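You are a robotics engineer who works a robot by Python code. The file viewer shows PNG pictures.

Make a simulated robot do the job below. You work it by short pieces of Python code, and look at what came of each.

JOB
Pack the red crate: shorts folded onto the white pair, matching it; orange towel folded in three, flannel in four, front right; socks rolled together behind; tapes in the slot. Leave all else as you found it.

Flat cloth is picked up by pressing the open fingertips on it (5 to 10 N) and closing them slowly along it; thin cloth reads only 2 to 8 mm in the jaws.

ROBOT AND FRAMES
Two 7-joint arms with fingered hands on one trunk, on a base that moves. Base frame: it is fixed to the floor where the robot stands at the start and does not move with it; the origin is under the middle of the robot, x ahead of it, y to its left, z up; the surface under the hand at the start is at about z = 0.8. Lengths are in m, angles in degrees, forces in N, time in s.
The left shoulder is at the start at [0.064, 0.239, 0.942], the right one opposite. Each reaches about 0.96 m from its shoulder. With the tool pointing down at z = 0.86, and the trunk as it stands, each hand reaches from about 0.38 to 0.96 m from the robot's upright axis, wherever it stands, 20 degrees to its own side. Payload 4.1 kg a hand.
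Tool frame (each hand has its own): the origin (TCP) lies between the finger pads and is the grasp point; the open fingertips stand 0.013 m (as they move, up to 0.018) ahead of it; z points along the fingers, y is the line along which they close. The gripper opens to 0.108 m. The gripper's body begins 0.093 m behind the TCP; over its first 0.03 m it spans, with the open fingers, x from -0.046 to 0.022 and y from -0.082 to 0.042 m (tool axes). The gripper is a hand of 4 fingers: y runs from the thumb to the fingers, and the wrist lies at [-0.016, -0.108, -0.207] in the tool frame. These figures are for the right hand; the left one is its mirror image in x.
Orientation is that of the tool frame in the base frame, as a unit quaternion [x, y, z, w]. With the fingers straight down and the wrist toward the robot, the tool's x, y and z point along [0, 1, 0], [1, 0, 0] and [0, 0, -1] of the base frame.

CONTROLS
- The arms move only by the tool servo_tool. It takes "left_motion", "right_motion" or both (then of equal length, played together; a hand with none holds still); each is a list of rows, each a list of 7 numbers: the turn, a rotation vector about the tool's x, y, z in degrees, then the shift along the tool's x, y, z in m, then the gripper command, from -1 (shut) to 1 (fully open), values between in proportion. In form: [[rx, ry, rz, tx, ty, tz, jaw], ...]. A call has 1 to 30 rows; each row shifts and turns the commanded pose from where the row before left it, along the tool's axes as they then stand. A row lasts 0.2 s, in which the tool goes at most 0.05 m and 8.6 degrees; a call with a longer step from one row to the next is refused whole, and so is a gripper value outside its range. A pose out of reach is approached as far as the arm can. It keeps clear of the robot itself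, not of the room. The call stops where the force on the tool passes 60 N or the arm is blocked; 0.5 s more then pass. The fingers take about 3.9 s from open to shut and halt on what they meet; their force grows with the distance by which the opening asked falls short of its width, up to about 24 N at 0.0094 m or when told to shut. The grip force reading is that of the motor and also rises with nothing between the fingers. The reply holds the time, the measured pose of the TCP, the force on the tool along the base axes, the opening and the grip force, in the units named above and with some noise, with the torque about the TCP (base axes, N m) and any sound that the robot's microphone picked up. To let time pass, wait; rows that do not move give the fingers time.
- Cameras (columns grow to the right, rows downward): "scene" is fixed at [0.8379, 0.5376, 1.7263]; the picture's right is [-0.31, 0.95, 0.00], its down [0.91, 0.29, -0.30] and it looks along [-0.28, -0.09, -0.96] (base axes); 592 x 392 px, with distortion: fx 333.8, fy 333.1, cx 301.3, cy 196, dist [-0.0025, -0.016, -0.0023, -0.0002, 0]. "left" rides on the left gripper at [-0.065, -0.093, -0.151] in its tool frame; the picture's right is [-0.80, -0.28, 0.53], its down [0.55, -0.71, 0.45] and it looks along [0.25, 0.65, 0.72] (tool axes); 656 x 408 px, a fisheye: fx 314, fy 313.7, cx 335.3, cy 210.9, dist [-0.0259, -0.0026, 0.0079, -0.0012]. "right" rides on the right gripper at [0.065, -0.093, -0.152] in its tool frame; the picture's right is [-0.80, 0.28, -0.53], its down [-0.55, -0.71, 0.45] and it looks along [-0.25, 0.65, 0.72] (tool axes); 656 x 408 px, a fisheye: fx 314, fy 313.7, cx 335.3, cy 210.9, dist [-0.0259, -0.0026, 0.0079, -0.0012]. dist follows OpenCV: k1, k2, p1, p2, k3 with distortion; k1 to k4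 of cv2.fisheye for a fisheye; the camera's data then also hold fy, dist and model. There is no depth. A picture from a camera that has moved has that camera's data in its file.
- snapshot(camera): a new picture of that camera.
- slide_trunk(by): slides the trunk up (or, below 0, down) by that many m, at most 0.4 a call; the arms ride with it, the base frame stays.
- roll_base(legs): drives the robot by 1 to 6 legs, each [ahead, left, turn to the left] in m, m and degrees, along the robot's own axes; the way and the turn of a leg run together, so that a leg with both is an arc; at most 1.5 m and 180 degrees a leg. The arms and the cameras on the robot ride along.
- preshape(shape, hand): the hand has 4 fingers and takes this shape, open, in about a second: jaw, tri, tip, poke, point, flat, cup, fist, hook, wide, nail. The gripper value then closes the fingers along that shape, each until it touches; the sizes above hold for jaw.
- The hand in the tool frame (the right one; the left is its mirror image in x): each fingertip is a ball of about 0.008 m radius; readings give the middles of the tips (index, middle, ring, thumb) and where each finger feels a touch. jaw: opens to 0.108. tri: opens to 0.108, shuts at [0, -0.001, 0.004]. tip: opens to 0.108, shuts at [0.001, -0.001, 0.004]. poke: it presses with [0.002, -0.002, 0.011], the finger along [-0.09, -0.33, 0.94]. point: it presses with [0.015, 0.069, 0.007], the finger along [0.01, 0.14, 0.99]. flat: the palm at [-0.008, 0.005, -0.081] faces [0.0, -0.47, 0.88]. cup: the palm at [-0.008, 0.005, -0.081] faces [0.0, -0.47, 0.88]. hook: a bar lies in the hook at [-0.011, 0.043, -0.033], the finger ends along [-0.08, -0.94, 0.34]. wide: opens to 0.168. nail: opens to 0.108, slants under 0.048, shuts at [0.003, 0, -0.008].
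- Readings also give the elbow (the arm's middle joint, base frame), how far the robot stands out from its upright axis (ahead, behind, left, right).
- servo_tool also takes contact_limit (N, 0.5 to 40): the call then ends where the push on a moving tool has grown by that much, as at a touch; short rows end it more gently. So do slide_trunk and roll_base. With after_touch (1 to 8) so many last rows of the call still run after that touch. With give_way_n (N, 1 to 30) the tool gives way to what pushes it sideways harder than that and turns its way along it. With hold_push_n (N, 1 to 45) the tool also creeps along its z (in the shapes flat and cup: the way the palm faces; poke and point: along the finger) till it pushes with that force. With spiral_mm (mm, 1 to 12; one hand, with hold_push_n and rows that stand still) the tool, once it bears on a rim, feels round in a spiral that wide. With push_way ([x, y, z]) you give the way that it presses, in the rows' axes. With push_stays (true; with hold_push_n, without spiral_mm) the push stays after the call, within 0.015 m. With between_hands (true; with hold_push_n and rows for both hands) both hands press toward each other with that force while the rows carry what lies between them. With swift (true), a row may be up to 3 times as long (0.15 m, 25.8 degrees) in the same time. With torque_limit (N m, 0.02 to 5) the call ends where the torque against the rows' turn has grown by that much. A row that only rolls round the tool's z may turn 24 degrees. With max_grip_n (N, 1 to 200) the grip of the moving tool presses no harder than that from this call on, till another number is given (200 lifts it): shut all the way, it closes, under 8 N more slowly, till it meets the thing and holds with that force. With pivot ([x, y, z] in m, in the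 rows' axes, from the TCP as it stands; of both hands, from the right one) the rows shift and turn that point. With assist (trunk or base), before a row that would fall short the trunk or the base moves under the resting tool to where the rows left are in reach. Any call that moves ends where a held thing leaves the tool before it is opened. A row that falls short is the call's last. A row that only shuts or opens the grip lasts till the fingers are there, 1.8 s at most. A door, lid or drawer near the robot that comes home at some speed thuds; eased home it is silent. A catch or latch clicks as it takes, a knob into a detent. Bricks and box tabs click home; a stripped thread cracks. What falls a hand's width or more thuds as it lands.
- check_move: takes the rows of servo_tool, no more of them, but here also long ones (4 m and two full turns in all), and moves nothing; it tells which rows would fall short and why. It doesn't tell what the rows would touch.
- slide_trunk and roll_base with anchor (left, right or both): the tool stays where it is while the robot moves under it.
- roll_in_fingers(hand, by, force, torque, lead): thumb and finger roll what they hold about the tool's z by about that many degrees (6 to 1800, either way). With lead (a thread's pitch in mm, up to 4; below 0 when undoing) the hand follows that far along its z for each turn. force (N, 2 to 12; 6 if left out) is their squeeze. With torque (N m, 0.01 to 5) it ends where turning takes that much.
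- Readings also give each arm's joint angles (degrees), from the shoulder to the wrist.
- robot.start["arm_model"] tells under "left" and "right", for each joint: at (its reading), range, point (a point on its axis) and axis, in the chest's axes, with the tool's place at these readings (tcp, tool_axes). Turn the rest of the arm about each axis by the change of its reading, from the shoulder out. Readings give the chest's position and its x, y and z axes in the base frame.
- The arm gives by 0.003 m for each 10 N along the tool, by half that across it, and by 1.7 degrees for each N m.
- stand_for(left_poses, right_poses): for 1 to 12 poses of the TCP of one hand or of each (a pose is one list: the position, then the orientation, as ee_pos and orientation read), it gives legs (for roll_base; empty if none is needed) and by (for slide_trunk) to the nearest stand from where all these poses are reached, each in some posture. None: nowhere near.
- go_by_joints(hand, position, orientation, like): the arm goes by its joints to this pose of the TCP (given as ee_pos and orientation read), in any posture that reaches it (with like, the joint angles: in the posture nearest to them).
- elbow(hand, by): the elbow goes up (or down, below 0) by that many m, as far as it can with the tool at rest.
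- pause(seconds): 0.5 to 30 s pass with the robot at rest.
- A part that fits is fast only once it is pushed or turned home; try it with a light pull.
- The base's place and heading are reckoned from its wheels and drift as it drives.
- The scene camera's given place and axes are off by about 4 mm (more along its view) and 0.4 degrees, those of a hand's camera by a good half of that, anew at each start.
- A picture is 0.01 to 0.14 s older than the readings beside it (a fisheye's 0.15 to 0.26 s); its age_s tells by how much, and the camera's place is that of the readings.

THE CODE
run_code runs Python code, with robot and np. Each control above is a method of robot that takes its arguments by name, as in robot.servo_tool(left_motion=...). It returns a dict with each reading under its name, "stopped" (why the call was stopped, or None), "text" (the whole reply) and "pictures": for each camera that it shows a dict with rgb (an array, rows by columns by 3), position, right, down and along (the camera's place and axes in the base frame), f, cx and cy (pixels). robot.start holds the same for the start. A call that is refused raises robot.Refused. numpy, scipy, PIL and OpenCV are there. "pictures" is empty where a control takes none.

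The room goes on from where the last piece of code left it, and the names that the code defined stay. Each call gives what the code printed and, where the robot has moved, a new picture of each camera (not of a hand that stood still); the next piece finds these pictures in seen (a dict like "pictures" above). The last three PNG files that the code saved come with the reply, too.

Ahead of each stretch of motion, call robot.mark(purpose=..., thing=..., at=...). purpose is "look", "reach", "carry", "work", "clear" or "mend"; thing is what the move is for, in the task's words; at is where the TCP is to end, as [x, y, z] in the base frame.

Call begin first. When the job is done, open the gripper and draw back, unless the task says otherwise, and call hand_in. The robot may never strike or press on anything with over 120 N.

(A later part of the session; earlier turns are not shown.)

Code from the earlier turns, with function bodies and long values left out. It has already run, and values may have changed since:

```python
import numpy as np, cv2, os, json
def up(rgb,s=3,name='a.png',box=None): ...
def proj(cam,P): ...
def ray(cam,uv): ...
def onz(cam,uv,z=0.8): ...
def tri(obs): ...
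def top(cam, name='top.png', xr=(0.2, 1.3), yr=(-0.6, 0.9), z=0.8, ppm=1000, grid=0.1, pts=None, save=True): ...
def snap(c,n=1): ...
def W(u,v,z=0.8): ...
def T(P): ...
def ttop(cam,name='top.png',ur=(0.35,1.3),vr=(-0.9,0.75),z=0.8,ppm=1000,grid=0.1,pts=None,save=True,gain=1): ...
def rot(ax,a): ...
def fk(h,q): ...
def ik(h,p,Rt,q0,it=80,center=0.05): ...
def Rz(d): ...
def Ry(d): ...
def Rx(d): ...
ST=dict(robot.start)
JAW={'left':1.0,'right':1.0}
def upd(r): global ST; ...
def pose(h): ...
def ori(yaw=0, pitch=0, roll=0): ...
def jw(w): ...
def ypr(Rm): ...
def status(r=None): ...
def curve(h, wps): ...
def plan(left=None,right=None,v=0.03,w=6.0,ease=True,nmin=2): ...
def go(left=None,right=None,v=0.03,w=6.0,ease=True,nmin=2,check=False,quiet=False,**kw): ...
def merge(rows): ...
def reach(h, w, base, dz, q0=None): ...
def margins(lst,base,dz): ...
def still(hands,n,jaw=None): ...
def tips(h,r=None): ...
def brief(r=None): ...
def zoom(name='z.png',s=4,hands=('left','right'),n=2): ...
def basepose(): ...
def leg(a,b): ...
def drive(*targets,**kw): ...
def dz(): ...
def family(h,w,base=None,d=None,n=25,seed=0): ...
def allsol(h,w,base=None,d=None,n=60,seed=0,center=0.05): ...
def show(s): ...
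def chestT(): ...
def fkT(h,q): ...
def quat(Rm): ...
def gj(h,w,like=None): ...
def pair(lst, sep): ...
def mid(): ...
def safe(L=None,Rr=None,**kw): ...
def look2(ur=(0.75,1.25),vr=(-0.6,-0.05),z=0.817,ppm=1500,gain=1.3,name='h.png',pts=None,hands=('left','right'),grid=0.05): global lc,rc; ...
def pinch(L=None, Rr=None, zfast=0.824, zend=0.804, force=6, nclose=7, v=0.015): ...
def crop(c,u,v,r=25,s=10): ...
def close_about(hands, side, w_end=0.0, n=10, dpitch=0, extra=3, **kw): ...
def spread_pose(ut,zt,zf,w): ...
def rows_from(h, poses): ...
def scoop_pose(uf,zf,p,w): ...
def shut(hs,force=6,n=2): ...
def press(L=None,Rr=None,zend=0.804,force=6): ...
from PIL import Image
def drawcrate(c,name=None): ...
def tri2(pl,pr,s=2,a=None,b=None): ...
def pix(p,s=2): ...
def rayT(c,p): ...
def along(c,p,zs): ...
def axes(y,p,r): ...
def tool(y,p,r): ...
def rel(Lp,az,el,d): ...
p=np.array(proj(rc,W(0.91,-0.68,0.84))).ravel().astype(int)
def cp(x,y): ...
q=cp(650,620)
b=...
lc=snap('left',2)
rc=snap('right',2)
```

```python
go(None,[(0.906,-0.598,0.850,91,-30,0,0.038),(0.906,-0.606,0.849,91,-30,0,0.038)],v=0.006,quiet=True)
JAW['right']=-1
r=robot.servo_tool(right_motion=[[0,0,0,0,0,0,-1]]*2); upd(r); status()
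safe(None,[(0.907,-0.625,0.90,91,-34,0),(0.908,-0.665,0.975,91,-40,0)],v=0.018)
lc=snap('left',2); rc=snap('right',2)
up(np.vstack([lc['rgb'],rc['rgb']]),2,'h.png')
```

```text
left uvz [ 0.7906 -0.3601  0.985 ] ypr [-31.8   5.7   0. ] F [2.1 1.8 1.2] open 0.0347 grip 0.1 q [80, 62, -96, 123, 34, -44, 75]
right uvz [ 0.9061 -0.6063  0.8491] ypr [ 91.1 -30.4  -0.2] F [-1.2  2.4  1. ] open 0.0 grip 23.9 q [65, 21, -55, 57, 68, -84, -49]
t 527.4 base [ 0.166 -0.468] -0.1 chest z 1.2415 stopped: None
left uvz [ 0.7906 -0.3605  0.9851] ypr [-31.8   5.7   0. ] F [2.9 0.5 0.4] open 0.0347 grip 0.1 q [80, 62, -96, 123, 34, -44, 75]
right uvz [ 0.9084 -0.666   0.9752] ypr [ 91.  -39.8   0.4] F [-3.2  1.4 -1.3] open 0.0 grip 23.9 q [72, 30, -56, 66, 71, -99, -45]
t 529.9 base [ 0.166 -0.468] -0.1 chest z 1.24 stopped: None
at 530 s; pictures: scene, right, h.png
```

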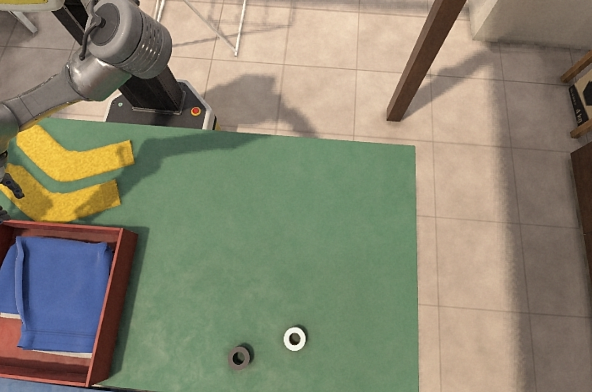

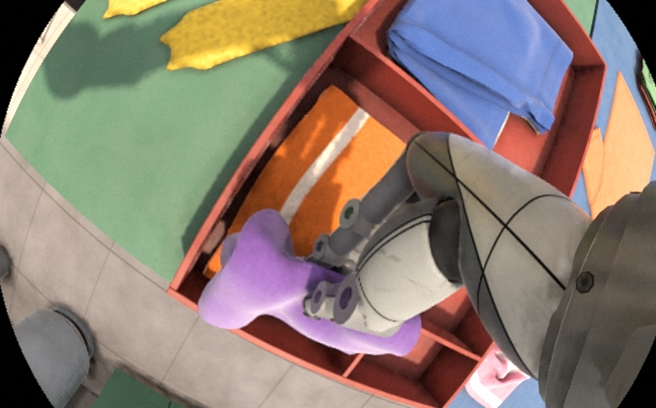

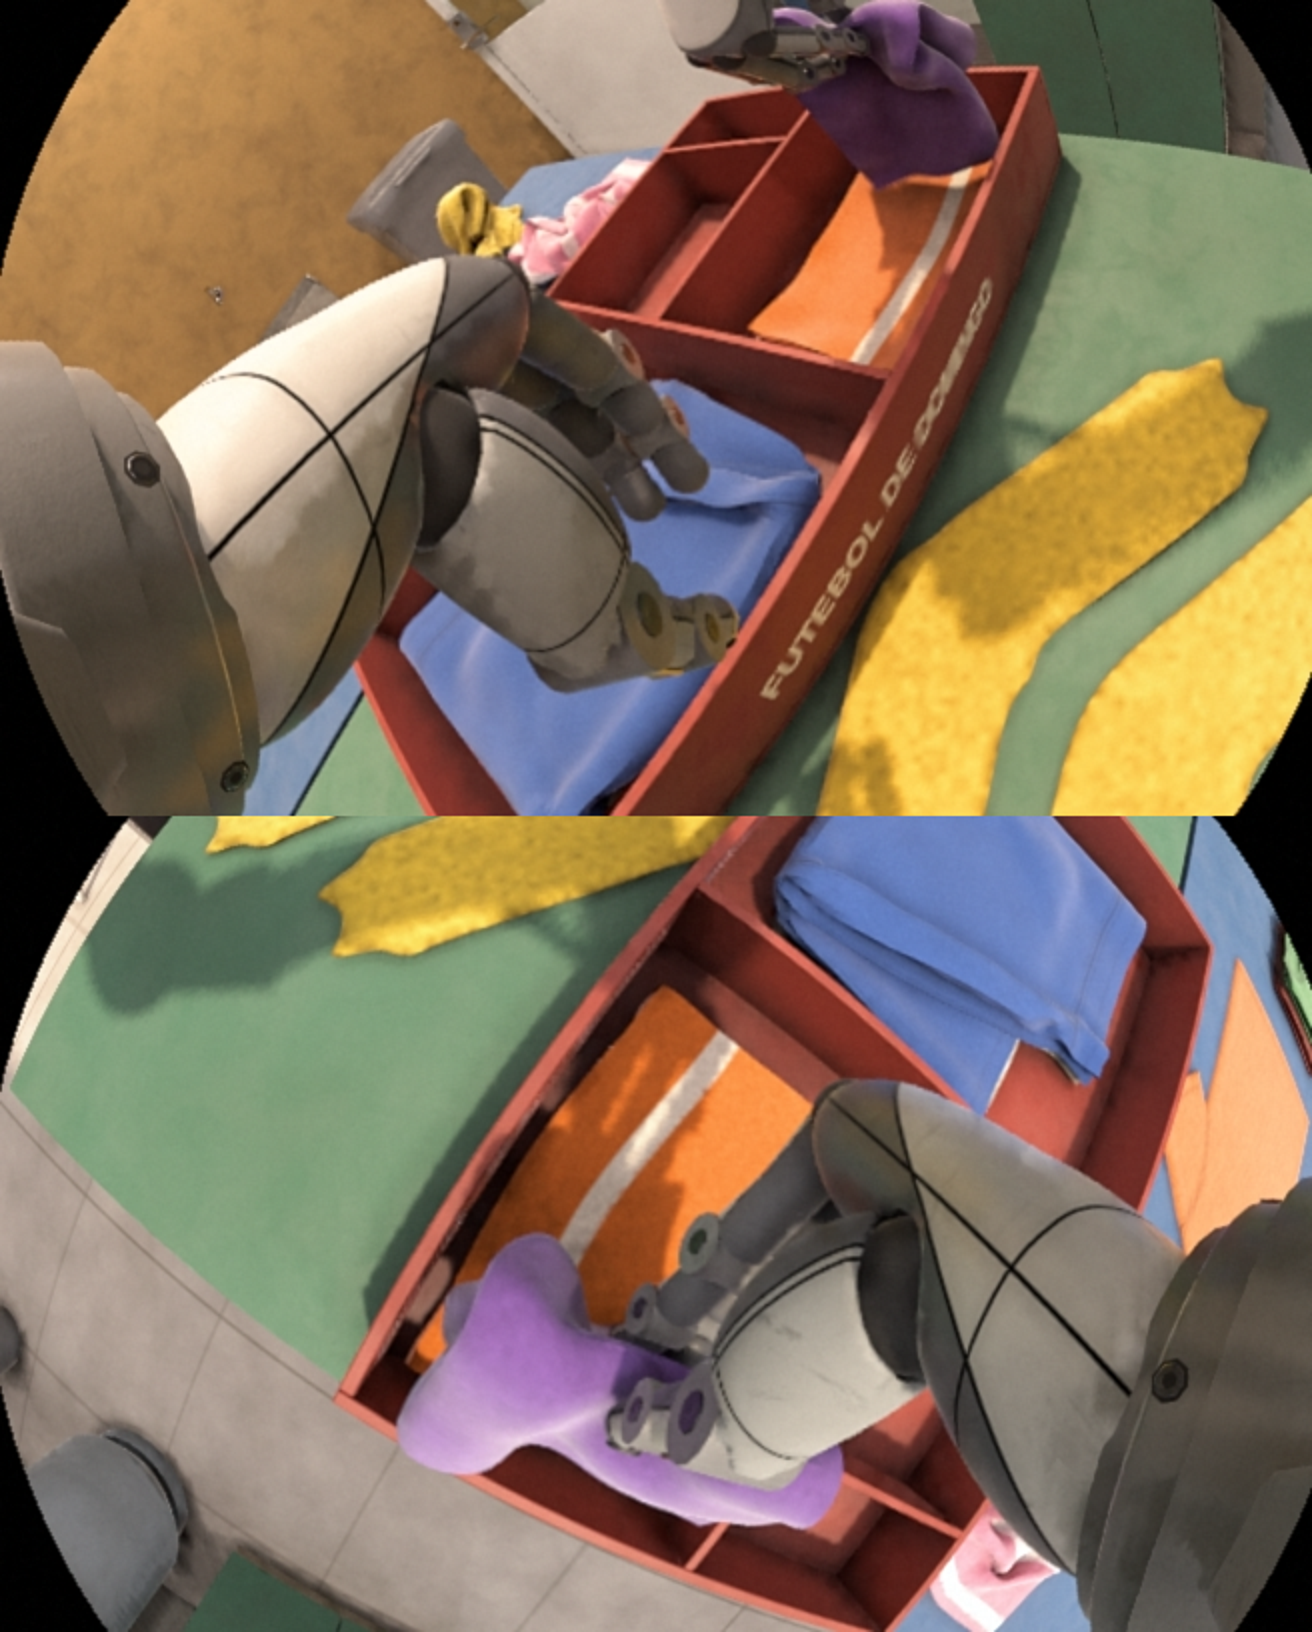

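```python
P=T(np.array(ST['right_ee_pos']))
for n,pp in dict(farcorner=(878,188),mid=(940,176),near=(995,158),farspine=(797,90)).items():
    o,d=rayT(lc,pix(pp))
    print(n)
    for v in [-0.62,-0.64,-0.66,-0.68,-0.70,-0.72,-0.74]:
        q=o+d*(v-o[1])/d[1]; print('   ',q.round(3),round(float(np.linalg.norm(q-P)),3))
a=np.array(Image.fromarray(lc['rgb']).crop((370,0,530,125)).resize((1280,1000),Image.BICUBIC)).astype(float)
Image.fromarray((255*(a/255)**0.6).astype(np.uint8)).save('h.png')
```

```text
farcorner
    [ 0.899 -0.62   0.889] 0.098
    [ 0.917 -0.64   0.87 ] 0.108
    [ 0.935 -0.66   0.852] 0.126
    [ 0.953 -0.68   0.834] 0.149
    [ 0.971 -0.7    0.816] 0.174
    [ 0.989 -0.72   0.798] 0.202
    [ 1.007 -0.74   0.779] 0.231
mid
    [ 0.847 -0.62   0.902] 0.106
    [ 0.861 -0.64   0.885] 0.105
    [ 0.875 -0.66   0.868] 0.113
    [ 0.889 -0.68   0.85 ] 0.127
    [ 0.903 -0.7    0.833] 0.146
    [ 0.917 -0.72   0.816] 0.168
    [ 0.931 -0.74   0.799] 0.193
near
    [ 0.806 -0.62   0.919] 0.126
    [ 0.816 -0.64   0.903] 0.12
    [ 0.827 -0.66   0.887] 0.12
    [ 0.838 -0.68   0.871] 0.127
    [ 0.849 -0.7    0.855] 0.138
    [ 0.86  -0.72   0.839] 0.154
    [ 0.871 -0.74   0.823] 0.173
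farspine
    [ 0.92  -0.62   0.971] 0.048
    [ 0.939 -0.64   0.959] 0.044
    [ 0.959 -0.66   0.947] 0.058
    [ 0.979 -0.68   0.935] 0.082
    [ 0.998 -0.7    0.923] 0.109
    [ 1.018 -0.72   0.911] 0.138
    [ 1.037 -0.74   0.899] 0.167
at 530 s; pictures: h.png
```

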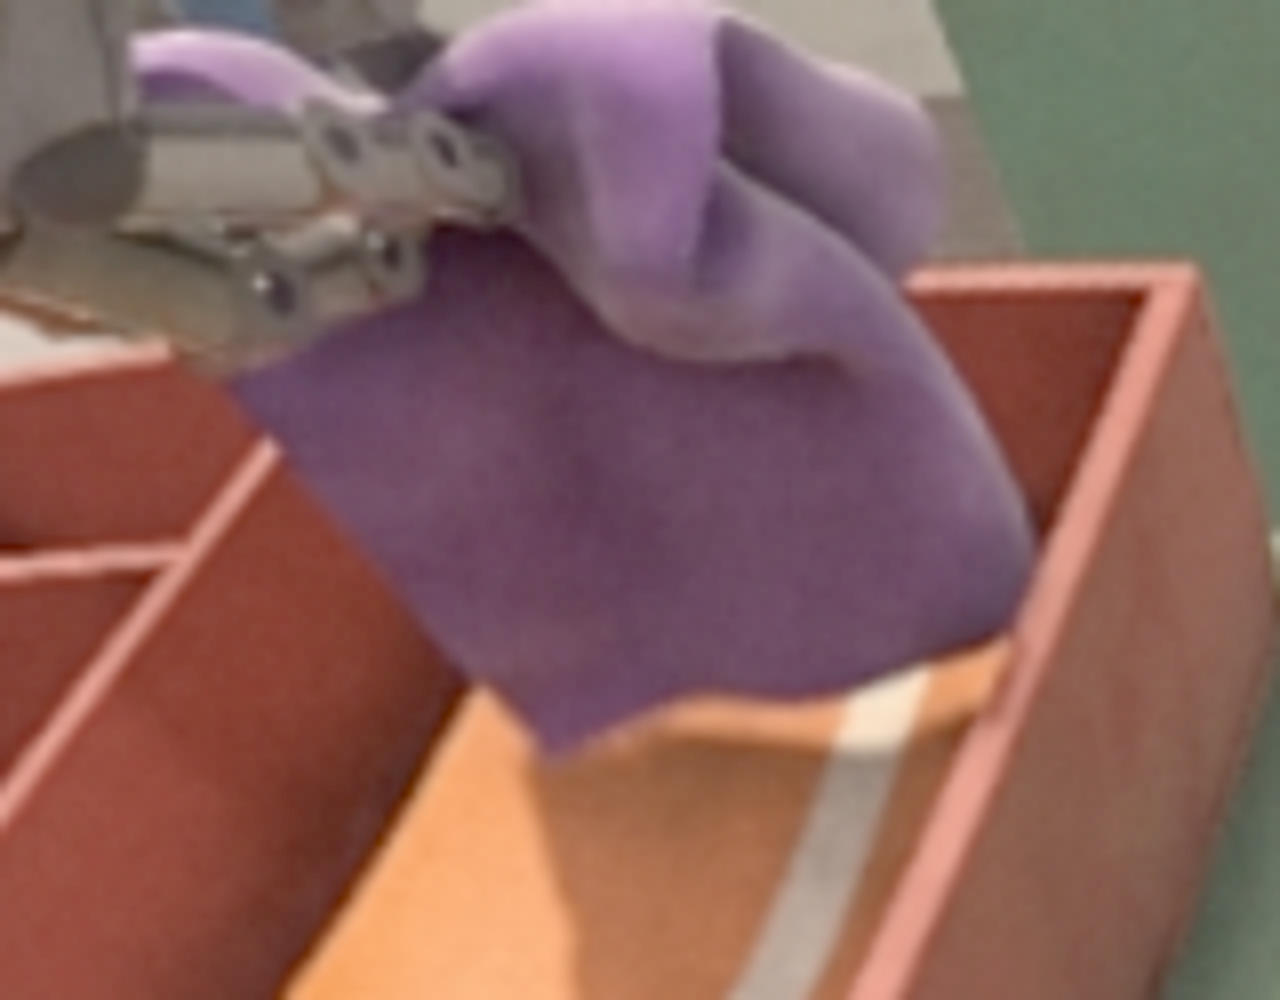

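```python
safe(None,[(0.908,-0.712,0.985,91,-40,0)],v=0.015,quiet=True)
Rr=[(0.908,-0.698,0.968,91,-40,0),(0.908,-0.672,0.956,91,-40,0),(0.908,-0.648,0.937,91,-40,0)]
safe(None,Rr,v=0.012)
lc=snap('left',2); rc=snap('right',2)
a=np.array(Image.fromarray(lc['rgb']).crop((360,0,540,150)).resize((1200,1000),Image.BICUBIC)).astype(float)
Image.fromarray((255*(a/255)**0.6).astype(np.uint8)).save('h.png')
```

```text
left uvz [ 0.7906 -0.3603  0.985 ] ypr [-31.8   5.7   0. ] F [2.8 0.6 0.4] open 0.0347 grip 0.1 q [80, 62, -96, 123, 34, -44, 75]
right uvz [ 0.908  -0.6483  0.936 ] ypr [ 91.1 -39.9   0.1] F [-1.   0.5  0.3] open 0.0 grip 24.2 q [70, 26, -57, 64, 68, -96, -45]
t 535.6 base [ 0.166 -0.468] -0.1 chest z 1.24 stopped: None
at 536 s; pictures: scene, right, h.png
```

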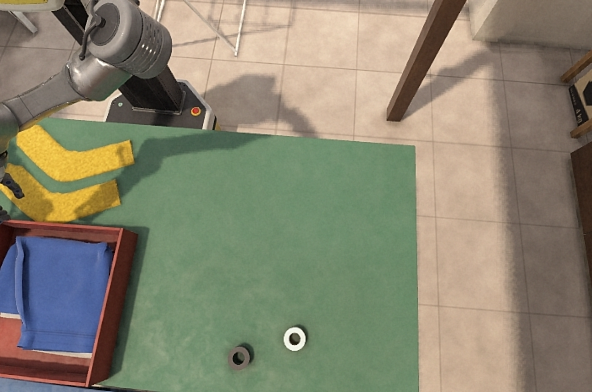

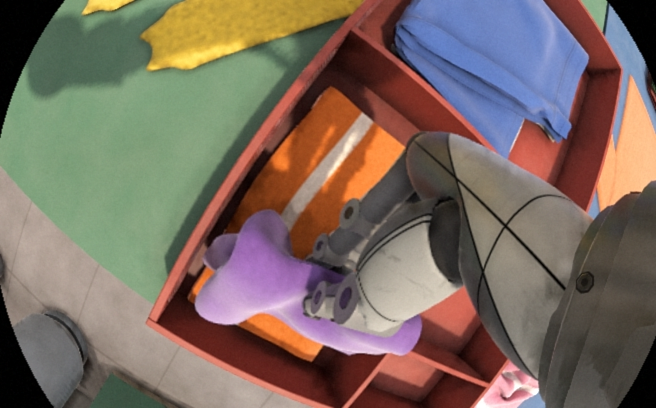

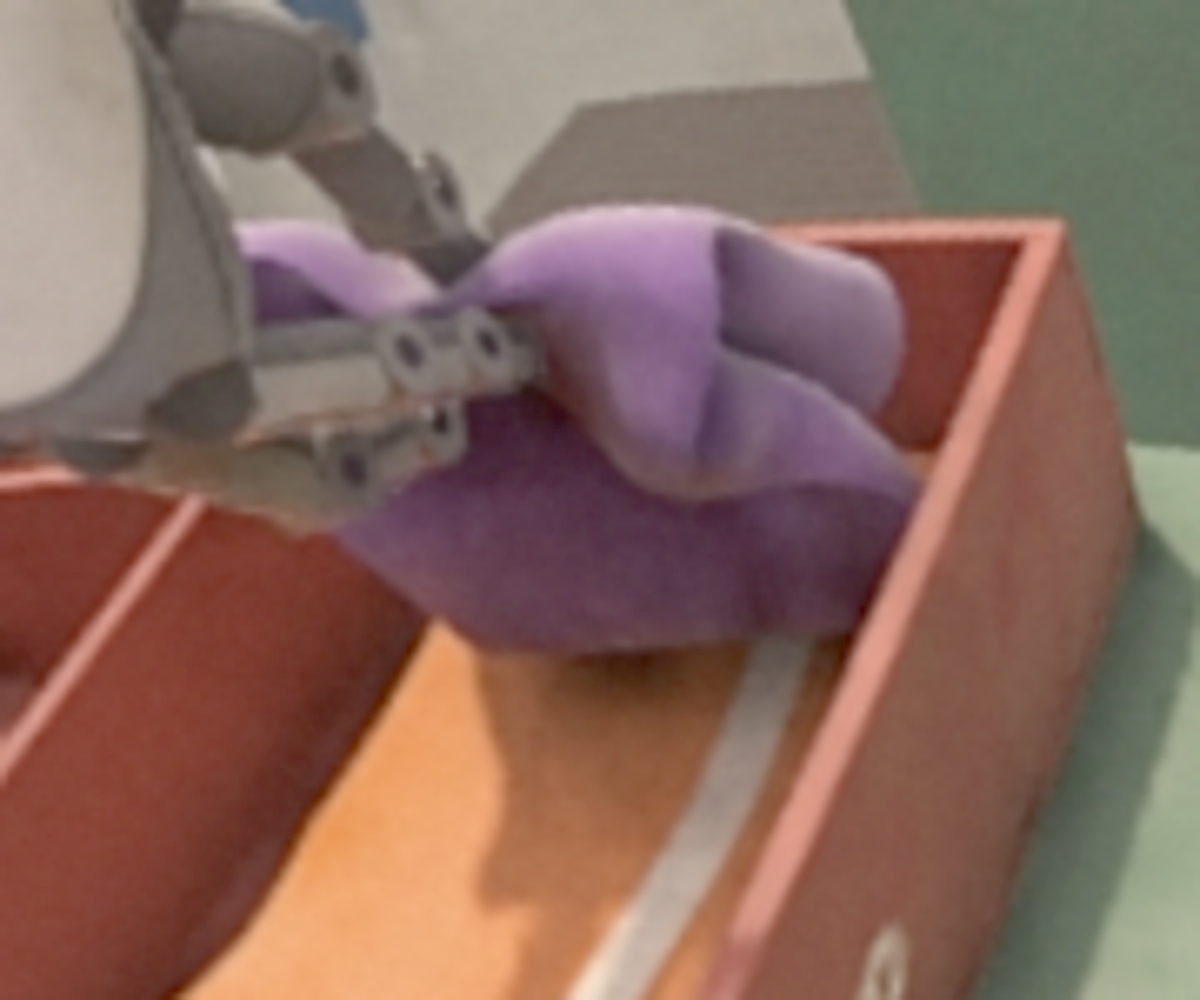

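```python
Rr=[(0.908,-0.620,0.906,91,-38,0),(0.908,-0.596,0.872,91,-33,0),(0.908,-0.584,0.850,91,-30,0)]
safe(None,Rr,v=0.012)
lc=snap('left',2); rc=snap('right',2)
a=np.array(Image.fromarray(lc['rgb']).crop((360,30,540,180)).resize((980,816),Image.BICUBIC)).astype(float)
b=np.array(Image.fromarray(rc['rgb']).crop((120,170,420,408)).resize((1028,816),Image.BICUBIC)).astype(float)
Image.fromarray((255*(np.hstack([a,b])/255)**0.75).astype(np.uint8)).save('h.png')
```

```text
left uvz [ 0.7904 -0.3602  0.9852] ypr [-31.8   5.7   0. ] F [2.3 1.5 0.9] open 0.0347 grip 0.1 q [80, 62, -96, 123, 34, -44, 75]
right uvz [ 0.9085 -0.5844  0.8501] ypr [ 90.5 -29.9  -0.5] F [-2.  -1.   3.6] open 0.0 grip 23.9 q [66, 19, -57, 55, 69, -83, -48]
t 538.9 base [ 0.166 -0.468] -0.1 chest z 1.2398 stopped: None
at 539 s; pictures: scene, right
```

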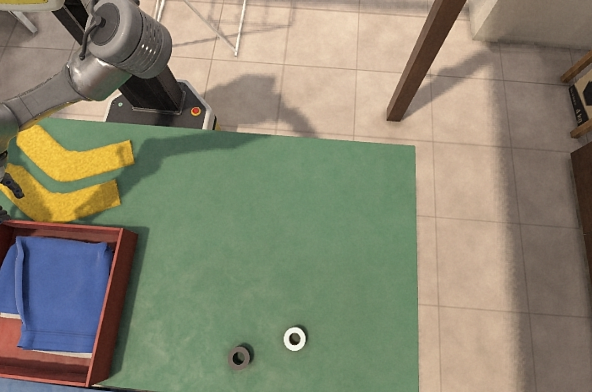

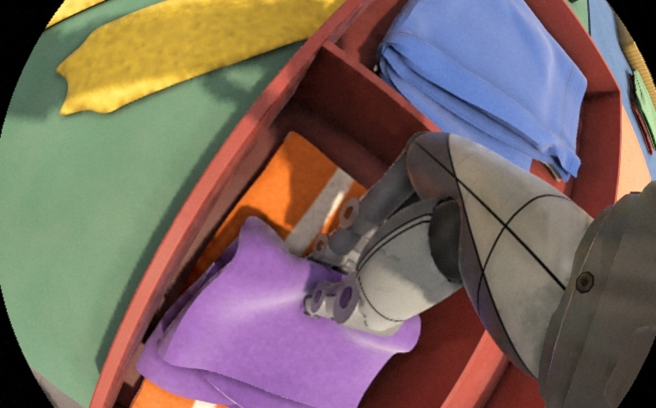

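```python
robot.mark(purpose='clear',thing='flannel',at=W(0.86,-0.72,0.96).tolist())
go(None,[(0.908,-0.583,0.854,91,-29,0,0.028)],v=0.003,nmin=5,quiet=True)
go(None,[(0.908,-0.574,0.868,91,-24,0,0.032),(0.908,-0.570,0.895,91,-18,0,0.034)],v=0.012,quiet=True)
safe(None,[(0.905,-0.60,0.935,88,-8,0,0.036),(0.90,-0.735,0.94,78,20,0,0.036)],v=0.028,w=8)
lc=snap('left',3); rc=snap('right',3)
a=np.array(Image.fromarray(lc['rgb']).crop((360,30,540,180)).resize((980,816),Image.BICUBIC)).astype(float)
p=np.array(proj(rc,W(0.91,-0.66,0.84))).ravel().astype(int)
b=np.array(Image.fromarray(rc['rgb']).crop((p[0]-110,p[1]-100,p[0]+110,p[1]+90)).resize((945,816),Image.BICUBIC)).astype(float)
Image.fromarray((255*(np.hstack([a,b])/255)**0.75).astype(np.uint8)).save('f.png')
```

```text
left uvz [ 0.7906 -0.3611  0.9851] ypr [-31.8   5.7   0.1] F [ 0.9  1.  -0.4] open 0.0347 grip 0.0 q [80, 62, -96, 123, 34, -44, 75]
right uvz [ 0.8999 -0.736   0.9391] ypr [78.1 20.3 -0.3] F [ 0.6 -0.4  1.6] open 0.0354 grip 0.0 q [48, 42, -20, 66, 102, -79, -65]
t 544.4 base [ 0.166 -0.468] -0.1 chest z 1.24 stopped: None
at 544 s; pictures: scene, right, f.png
```

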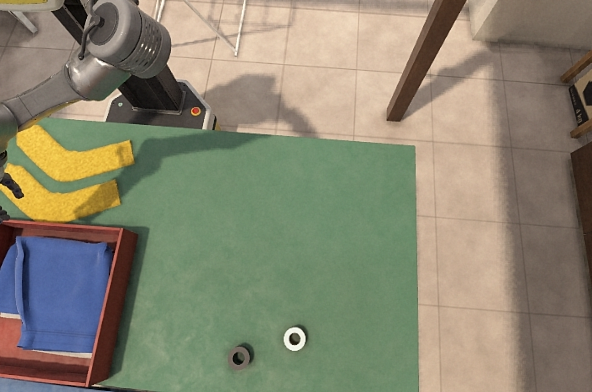

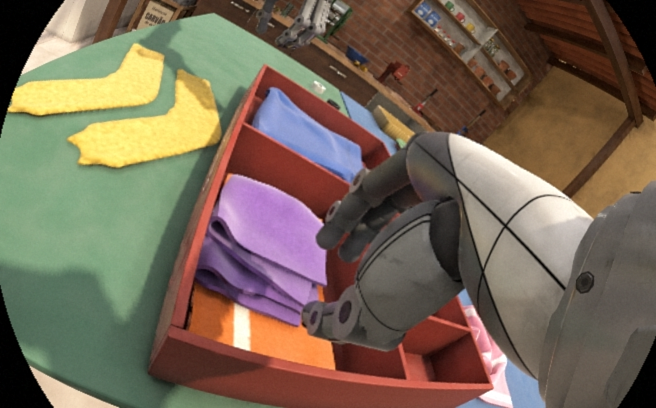

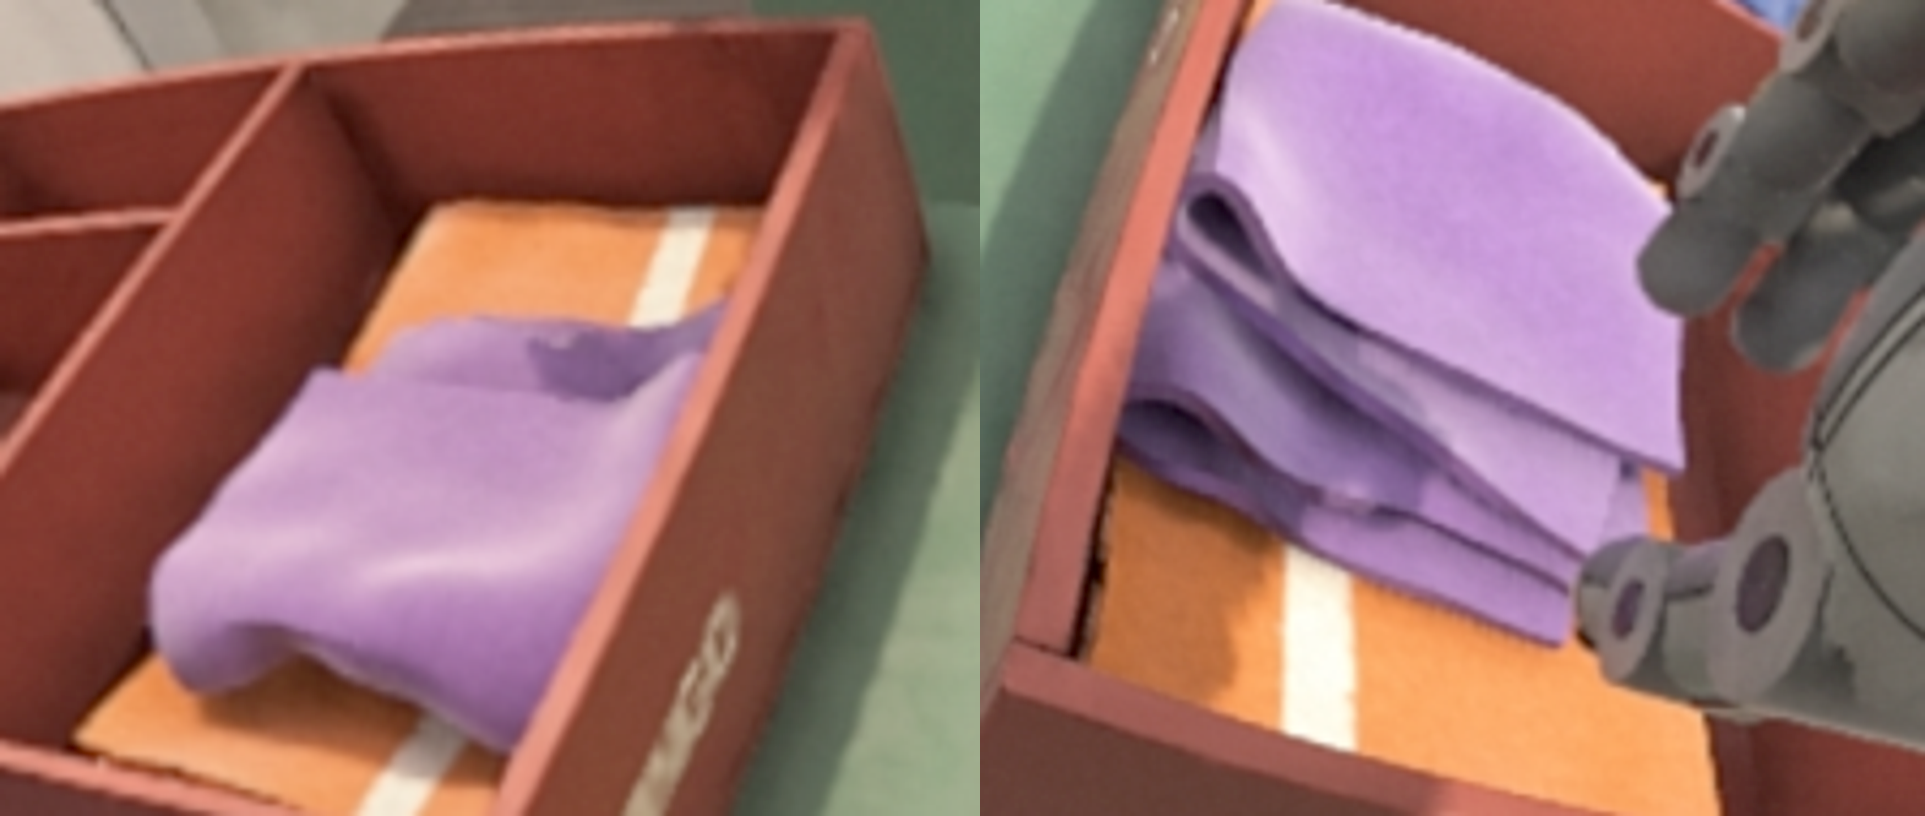

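```python
def lp_(x,y): return (360+(x+.5)/5.444-.5,30+(y+.5)/5.444-.5)
def rp_(x,y): return (p[0]-110+(x-980+.5)/4.295-.5,p[1]-100+(y+.5)/4.295-.5)
print('L4 far',tri2(lp_(312,368),rp_(1683,472),1))
print('L4 near',tri2(lp_(700,350),rp_(1205,175),1))
print('L2 mid',tri2(lp_(555,340),rp_(1345,497),1))
for n,q in dict(L1far=(1565,645),L1near=(1125,460),L2far=(1600,605),L3far=(1590,560),towelfar=(1720,815)).items():
    print(n,along(rc,rp_(*q),[0.825,0.835,0.845,0.855]))
for n,q in dict(spinefar=(150,600),spinemid=(290,635),spinenear=(510,750),ridge=(450,570)).items():
    print(n,along(lc,lp_(*q),[0.84,0.85,0.86,0.87,0.88]))
look2((0.80,1.04),(-0.80,-0.46),z=0.835,ppm=2200,name='s.png')
```

```text
L4 far (array([ 0.97  , -0.6513,  0.8494]), 0.0056)
L4 near (array([ 0.8372, -0.6483,  0.869 ]), 0.0078)
L2 mid (array([ 0.897 , -0.6811,  0.8369]), 0.0207)
L1far [[0.948, -0.696, 0.825], [0.941, -0.703, 0.835], [0.935, -0.711, 0.845], [0.929, -0.718, 0.855]]
L1near [[0.842, -0.691, 0.825], [0.84, -0.699, 0.835], [0.838, -0.706, 0.845], [0.837, -0.714, 0.855]]
L2far [[0.958, -0.682, 0.825], [0.951, -0.69, 0.835], [0.944, -0.697, 0.845], [0.937, -0.705, 0.855]]
L3far [[0.955, -0.669, 0.825], [0.948, -0.678, 0.835], [0.942, -0.686, 0.845], [0.935, -0.695, 0.855]]
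towelfar [[0.988, -0.731, 0.825], [0.98, -0.737, 0.835], [0.972, -0.742, 0.845], [0.964, -0.748, 0.855]]
spinefar [[0.986, -0.566, 0.84], [0.975, -0.559, 0.85], [0.964, -0.552, 0.86], [0.952, -0.545, 0.87], [0.941, -0.537, 0.88]]
spinemid [[0.934, -0.562, 0.84], [0.925, -0.555, 0.85], [0.915, -0.548, 0.86], [0.906, -0.541, 0.87], [0.896, -0.534, 0.88]]
spinenear [[0.857, -0.542, 0.84], [0.851, -0.536, 0.85], [0.844, -0.53, 0.86], [0.837, -0.523, 0.87], [0.83, -0.517, 0.88]]
ridge [[0.899, -0.591, 0.84], [0.891, -0.583, 0.85], [0.883, -0.575, 0.86], [0.875, -0.567, 0.87], [0.866, -0.559, 0.88]]
at 544 s; pictures: s.png
```

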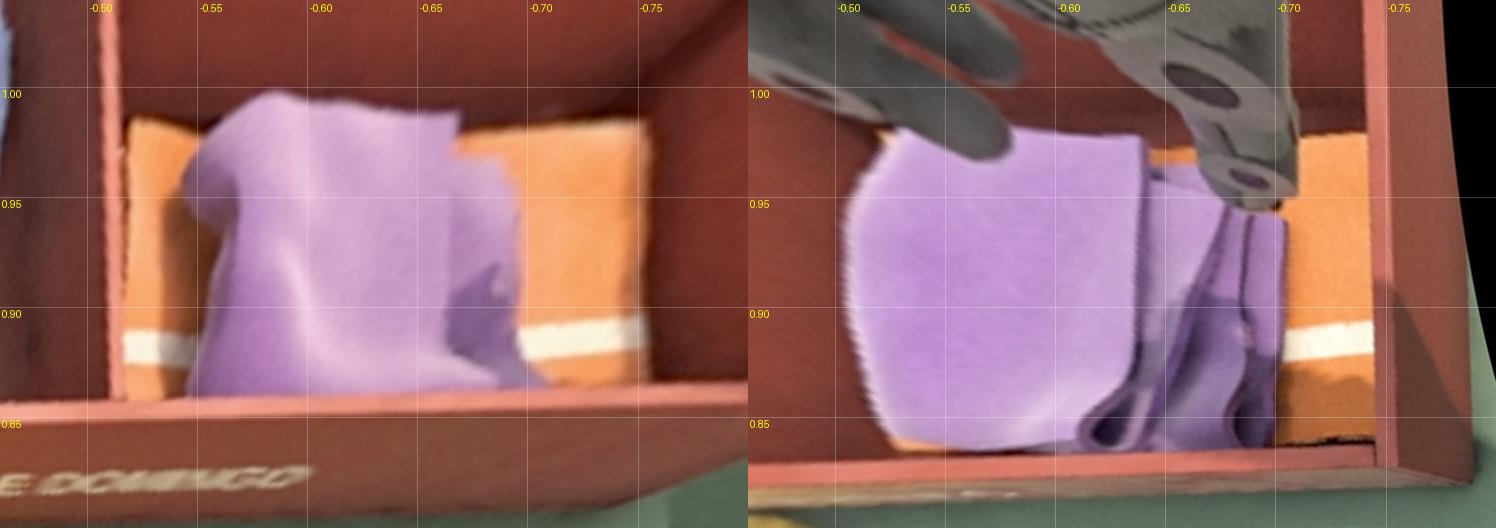

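```python
print('L4 dip',tri2(lp_(615,400),rp_(1300,290),1), tri2(lp_(580,398),rp_(1330,310),1))
for n,q in dict(L3a=(1200,270),L3b=(1260,325),L3c=(1330,385),L3d=(1430,460),L2a=(1180,395),L2b=(1230,430),L2c=(1290,480),L4a=(1260,230),L4b=(1310,295)).items():
    print(n,along(rc,rp_(*q),[0.835,0.845,0.855,0.865]))
```

```text
L4 dip (array([ 0.8675, -0.6471,  0.8501]), 0.0067) (array([ 0.8768, -0.647 ,  0.8492]), 0.0092)
L3a [[0.844, -0.642, 0.835], [0.843, -0.652, 0.845], [0.841, -0.662, 0.855], [0.839, -0.672, 0.865]]
L3b [[0.861, -0.649, 0.835], [0.859, -0.659, 0.845], [0.856, -0.669, 0.855], [0.853, -0.679, 0.865]]
L3c [[0.88, -0.658, 0.835], [0.876, -0.667, 0.845], [0.873, -0.676, 0.855], [0.869, -0.686, 0.865]]
L3d [[0.906, -0.667, 0.835], [0.901, -0.676, 0.845], [0.897, -0.685, 0.855], [0.892, -0.694, 0.865]]
L2a [[0.847, -0.678, 0.835], [0.846, -0.686, 0.845], [0.844, -0.694, 0.855], [0.842, -0.703, 0.865]]
L2b [[0.86, -0.681, 0.835], [0.857, -0.689, 0.845], [0.855, -0.697, 0.855], [0.852, -0.706, 0.865]]
L2c [[0.874, -0.687, 0.835], [0.871, -0.695, 0.845], [0.868, -0.703, 0.855], [0.865, -0.711, 0.865]]
L4a [[0.856, -0.621, 0.835], [0.853, -0.632, 0.845], [0.851, -0.643, 0.855], [0.849, -0.654, 0.865]]
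L4b [[0.871, -0.634, 0.835], [0.868, -0.644, 0.845], [0.865, -0.655, 0.855], [0.862, -0.665, 0.865]]
at 544 s; pictures: none, as the robot has not moved
```

```python
robot.mark(purpose='mend',thing='flannel',at=W(0.878,-0.648,0.854).tolist())
safe(None,[(0.882,-0.665,0.895,88,16,0,0.04),(0.878,-0.651,0.866,90,15,0,0.04),(0.878,-0.648,0.853,90,15,0,0.04)],v=0.016)
lc=snap('left',2); rc=snap('right',2)
a=np.array(Image.fromarray(lc['rgb']).crop((360,30,540,180)).resize((980,816),Image.BICUBIC)).astype(float)
b=np.array(Image.fromarray(rc['rgb']).crop((180,170,420,380)).resize((933,816),Image.BICUBIC)).astype(float)
Image.fromarray((255*(np.hstack([a,b])/255)**0.75).astype(np.uint8)).save('g.png')
```

```text
left uvz [ 0.7906 -0.3607  0.9851] ypr [-31.8   5.7   0.1] F [0.6 0.3 0.7] open 0.0347 grip 0.0 q [80, 62, -96, 123, 34, -44, 75]
right uvz [ 0.877  -0.6473  0.8533] ypr [89.6 14.9  0.6] F [-0.3 -0.7  1.6] open 0.0388 grip 0.0 q [48, 32, -27, 62, 96, -80, -72]
t 547.0 base [ 0.166 -0.468] -0.1 chest z 1.24 stopped: None
at 547 s; pictures: scene, right, g.png
```

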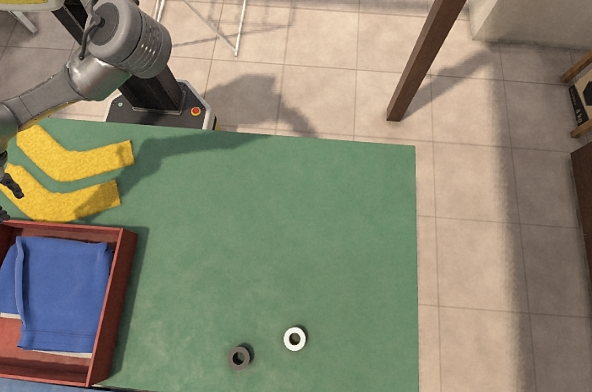

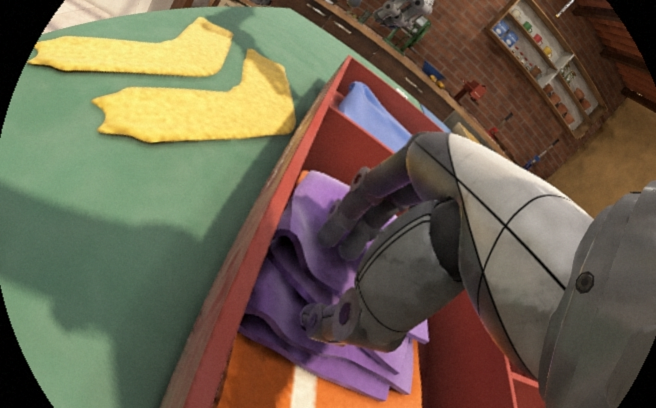

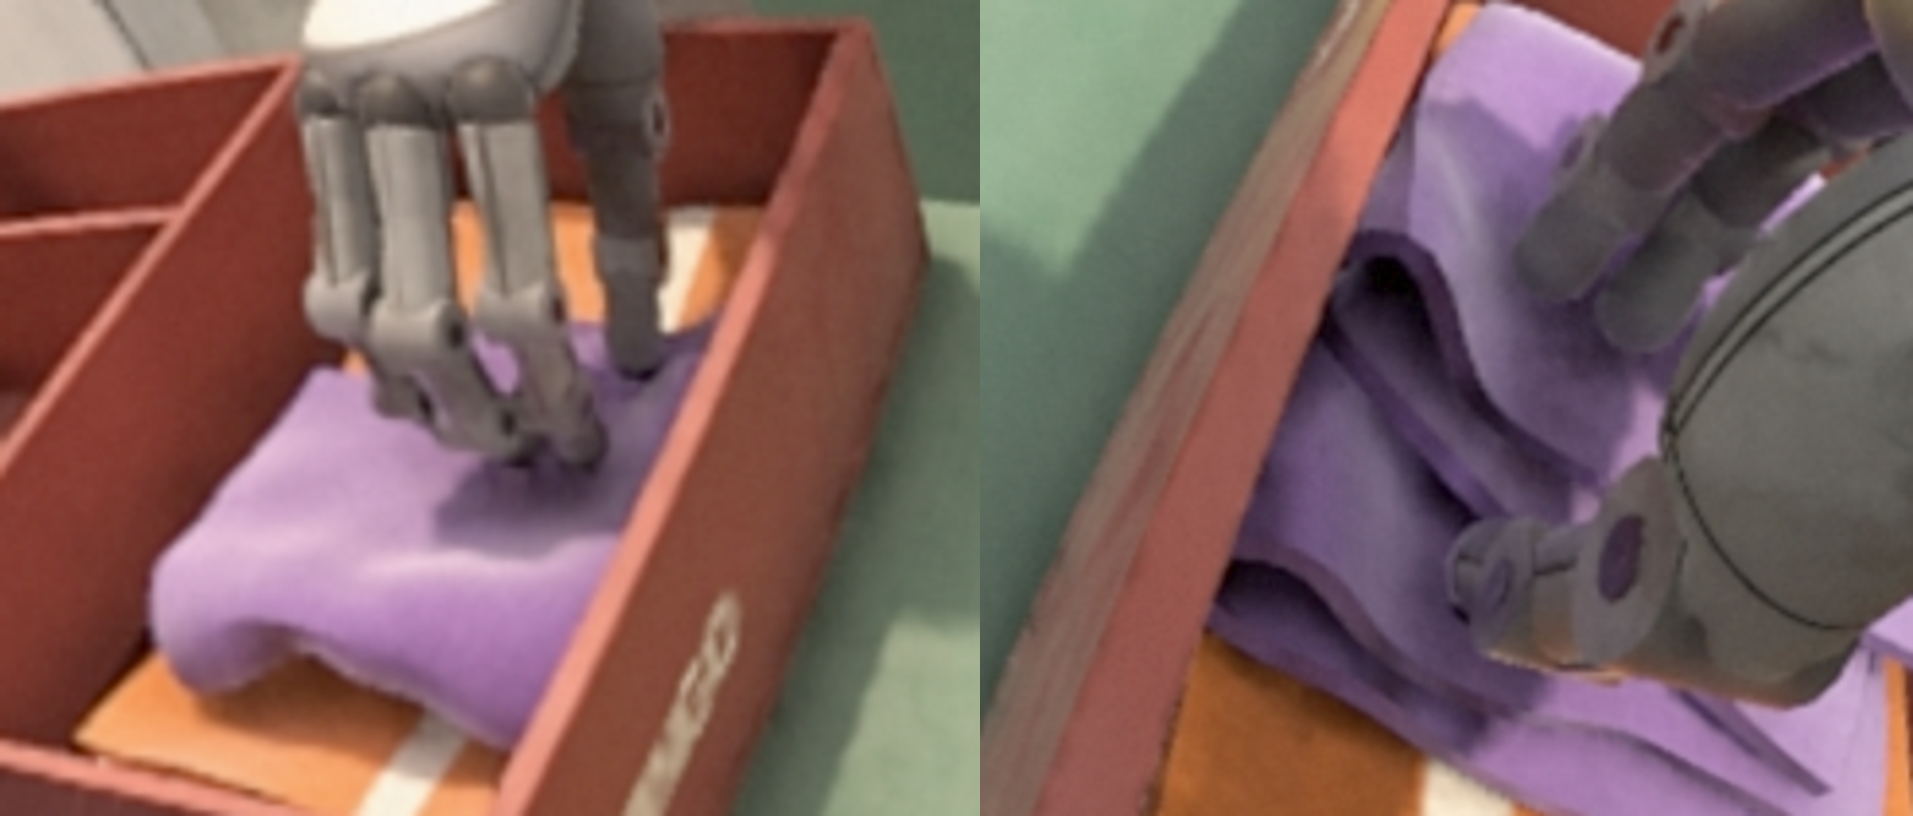

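```python
go(None,[(0.878,-0.643,0.850,90,13,0,0.04)],v=0.005,quiet=True)
JAW['right']=-1
r=robot.servo_tool(right_motion=[[0,0,0,0,0,0,-1]]*2); upd(r); status()
safe(None,[(0.878,-0.655,0.864,90,18,0),(0.879,-0.670,0.864,90,22,0)],v=0.008)
lc=snap('left',2); rc=snap('right',2)
a=np.array(Image.fromarray(lc['rgb']).crop((360,30,540,180)).resize((980,816),Image.BICUBIC)).astype(float)
b=np.array(Image.fromarray(rc['rgb']).crop((180,170,450,406)).resize((933,816),Image.BICUBIC)).astype(float)
Image.fromarray((255*(np.hstack([a,b])/255)**0.75).astype(np.uint8)).save('f.png')
```

```text
left uvz [ 0.7905 -0.3608  0.9851] ypr [-31.8   5.7   0.1] F [0.9 0.3 0.4] open 0.0347 grip 0.1 q [80, 62, -96, 123, 34, -44, 75]
right uvz [ 0.8783 -0.642   0.8505] ypr [90.3 13.  -0.4] F [-1.6 -0.3  3.4] open 0.0 grip 23.3 q [49, 32, -30, 63, 96, -78, -71]
t 551.6 base [ 0.166 -0.468] -0.1 chest z 1.241 stopped: None
left uvz [ 0.7906 -0.3609  0.9851] ypr [-31.8   5.7   0.1] F [1.2 0.3 0.2] open 0.0347 grip 0.1 q [80, 62, -96, 123, 34, -44, 75]
right uvz [ 0.8787 -0.6699  0.8632] ypr [90.  22.1  0.2] F [-0.6 -0.3  1.3] open 0.0 grip 24.0 q [49, 33, -24, 56, 103, -83, -79]
t 553.6 base [ 0.166 -0.468] -0.1 chest z 1.2409 stopped: None
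at 554 s; pictures: scene, right, f.png
```

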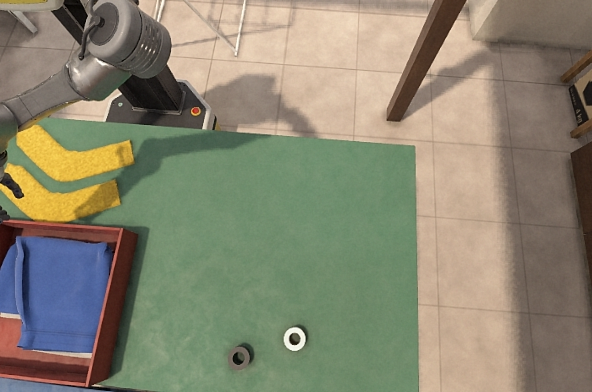

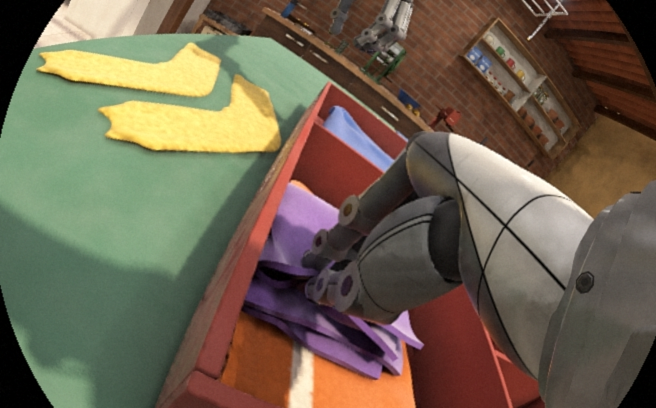

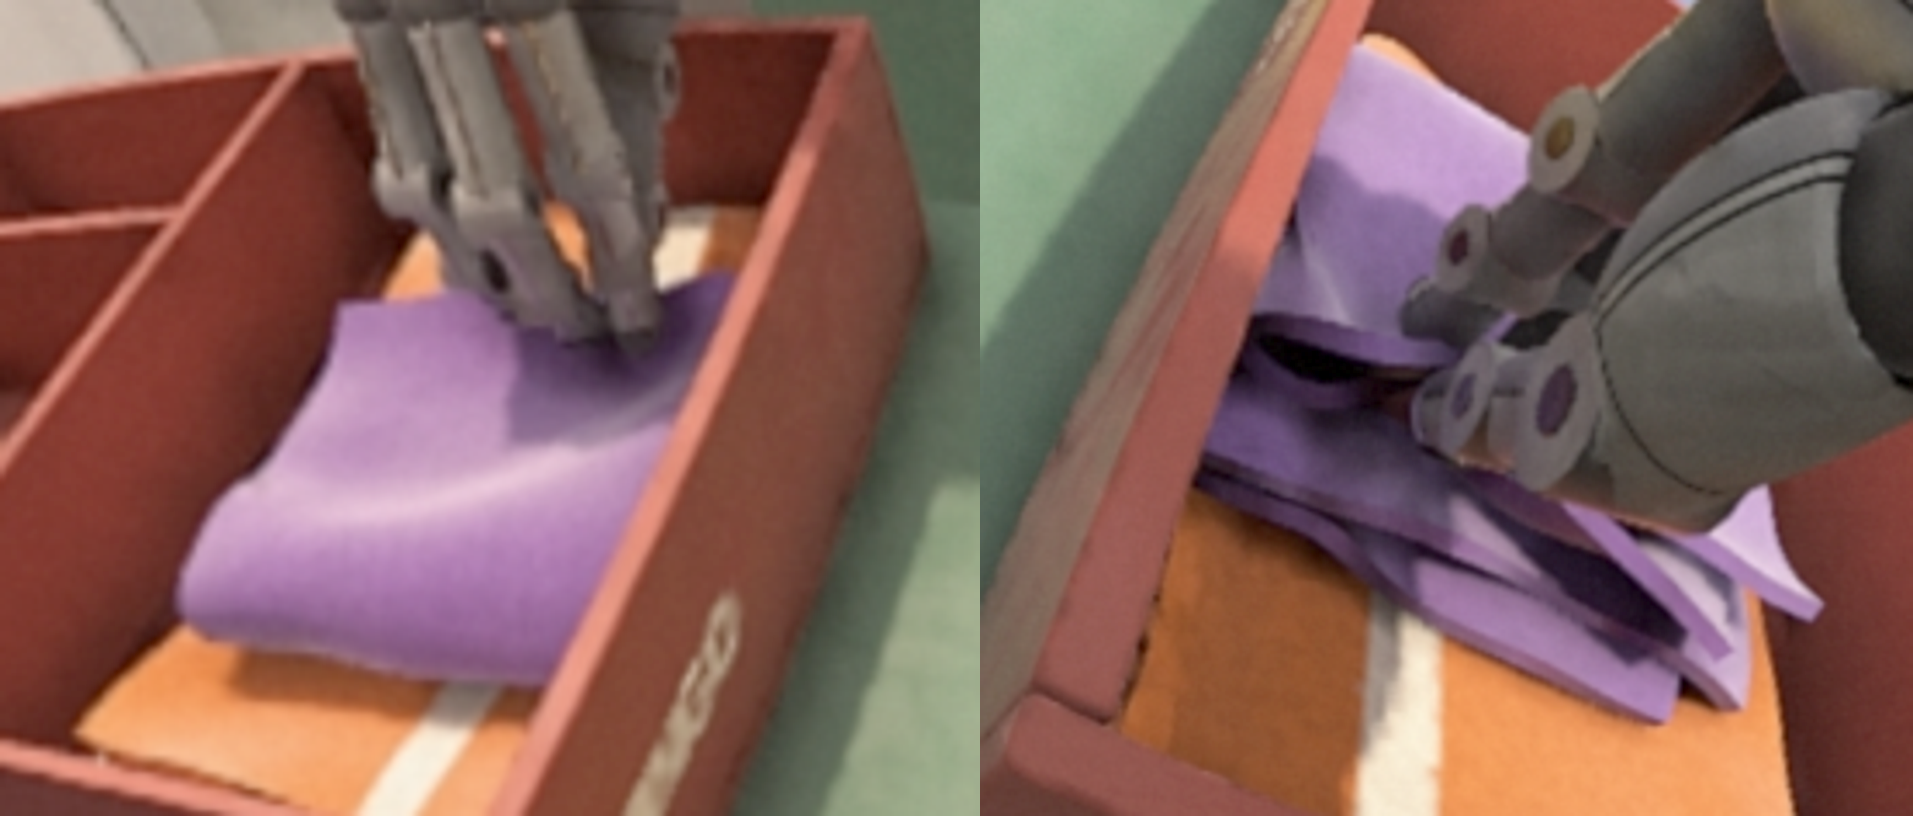

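```python
def rp_(x,y): return (180+(x-980+.5)/3.456-.5,170+(y+.5)/3.456-.5)
print('L4 far',tri2(lp_(338,303),rp_(1822,608),1))
for n,q in dict(L1far=(1665,722),L2far=(1740,708),L3far=(1728,657),L1near=(1200,485),L3near=(1250,370)).items():
    print(n,along(rc,rp_(*q),[0.828,0.835,0.845,0.855]))
for n,q in dict(spinefar=(180,600),spinemid=(350,660),spinenear=(540,690)).items():
    print(n,along(lc,lp_(*q),[0.835,0.845,0.855]))
```

```text
L4 far (array([ 0.9712, -0.6746,  0.8545]), 0.0051)
L1far [[0.946, -0.7, 0.828], [0.939, -0.705, 0.835], [0.93, -0.713, 0.845], [0.92, -0.721, 0.855]]
L2far [[0.968, -0.688, 0.828], [0.96, -0.695, 0.835], [0.949, -0.703, 0.845], [0.938, -0.712, 0.855]]
L3far [[0.965, -0.675, 0.828], [0.958, -0.682, 0.835], [0.947, -0.692, 0.845], [0.936, -0.702, 0.855]]
L1near [[0.843, -0.697, 0.828], [0.842, -0.703, 0.835], [0.839, -0.711, 0.845], [0.837, -0.719, 0.855]]
L3near [[0.844, -0.666, 0.828], [0.843, -0.673, 0.835], [0.84, -0.684, 0.845], [0.838, -0.694, 0.855]]
spinefar [[0.981, -0.571, 0.835], [0.971, -0.564, 0.845], [0.96, -0.557, 0.855]]
spinemid [[0.917, -0.561, 0.835], [0.908, -0.554, 0.845], [0.899, -0.548, 0.855]]
spinenear [[0.861, -0.564, 0.835], [0.855, -0.557, 0.845], [0.848, -0.55, 0.855]]
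at 554 s; pictures: none, as the robot has not moved
```

```python
go(None,[(0.877,-0.680,0.858,83,20,0)],v=0.005,w=3,quiet=True)
robot.mark(purpose='clear',thing='flannel',at=W(0.88,-0.72,0.94).tolist())
go(None,[(0.877,-0.680,0.862,83,20,0,0.02)],v=0.003,nmin=4,quiet=True)
go(None,[(0.877,-0.690,0.88,83,18,0,0.022),(0.88,-0.70,0.905,82,16,0,0.028)],v=0.01,quiet=True)
safe(None,[(0.885,-0.72,0.945,75,12,0,0.034)],v=0.022)
lc=snap('left',3); rc=snap('right',3)
a=np.array(Image.fromarray(lc['rgb']).crop((360,30,540,180)).resize((980,816),Image.BICUBIC)).astype(float)
p=np.array(proj(rc,W(0.91,-0.65,0.84))).ravel().astype(int)
b=np.array(Image.fromarray(rc['rgb']).crop((p[0]-110,p[1]-100,p[0]+110,p[1]+90)).resize((945,816),Image.BICUBIC)).astype(float)
Image.fromarray((255*(np.hstack([a,b])/255)**0.75).astype(np.uint8)).save('g.png')
look2((0.80,1.04),(-0.80,-0.46),z=0.84,ppm=2200,name='s.png')
```

```text
left uvz [ 0.7905 -0.3613  0.9852] ypr [-31.8   5.7   0.1] F [ 1.2  0.1 -0.1] open 0.0347 grip 0.1 q [80, 62, -96, 123, 34, -44, 75]
right uvz [ 0.8848 -0.7203  0.9448] ypr [74.9 12.1 -0. ] F [0.4 0.5 1.4] open 0.034 grip 0.0 q [46, 45, -25, 78, 95, -75, -51]
t 560.0 base [ 0.166 -0.468] -0.1 chest z 1.2414 stopped: None
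at 560 s; pictures: scene, right, g.png, s.png
```

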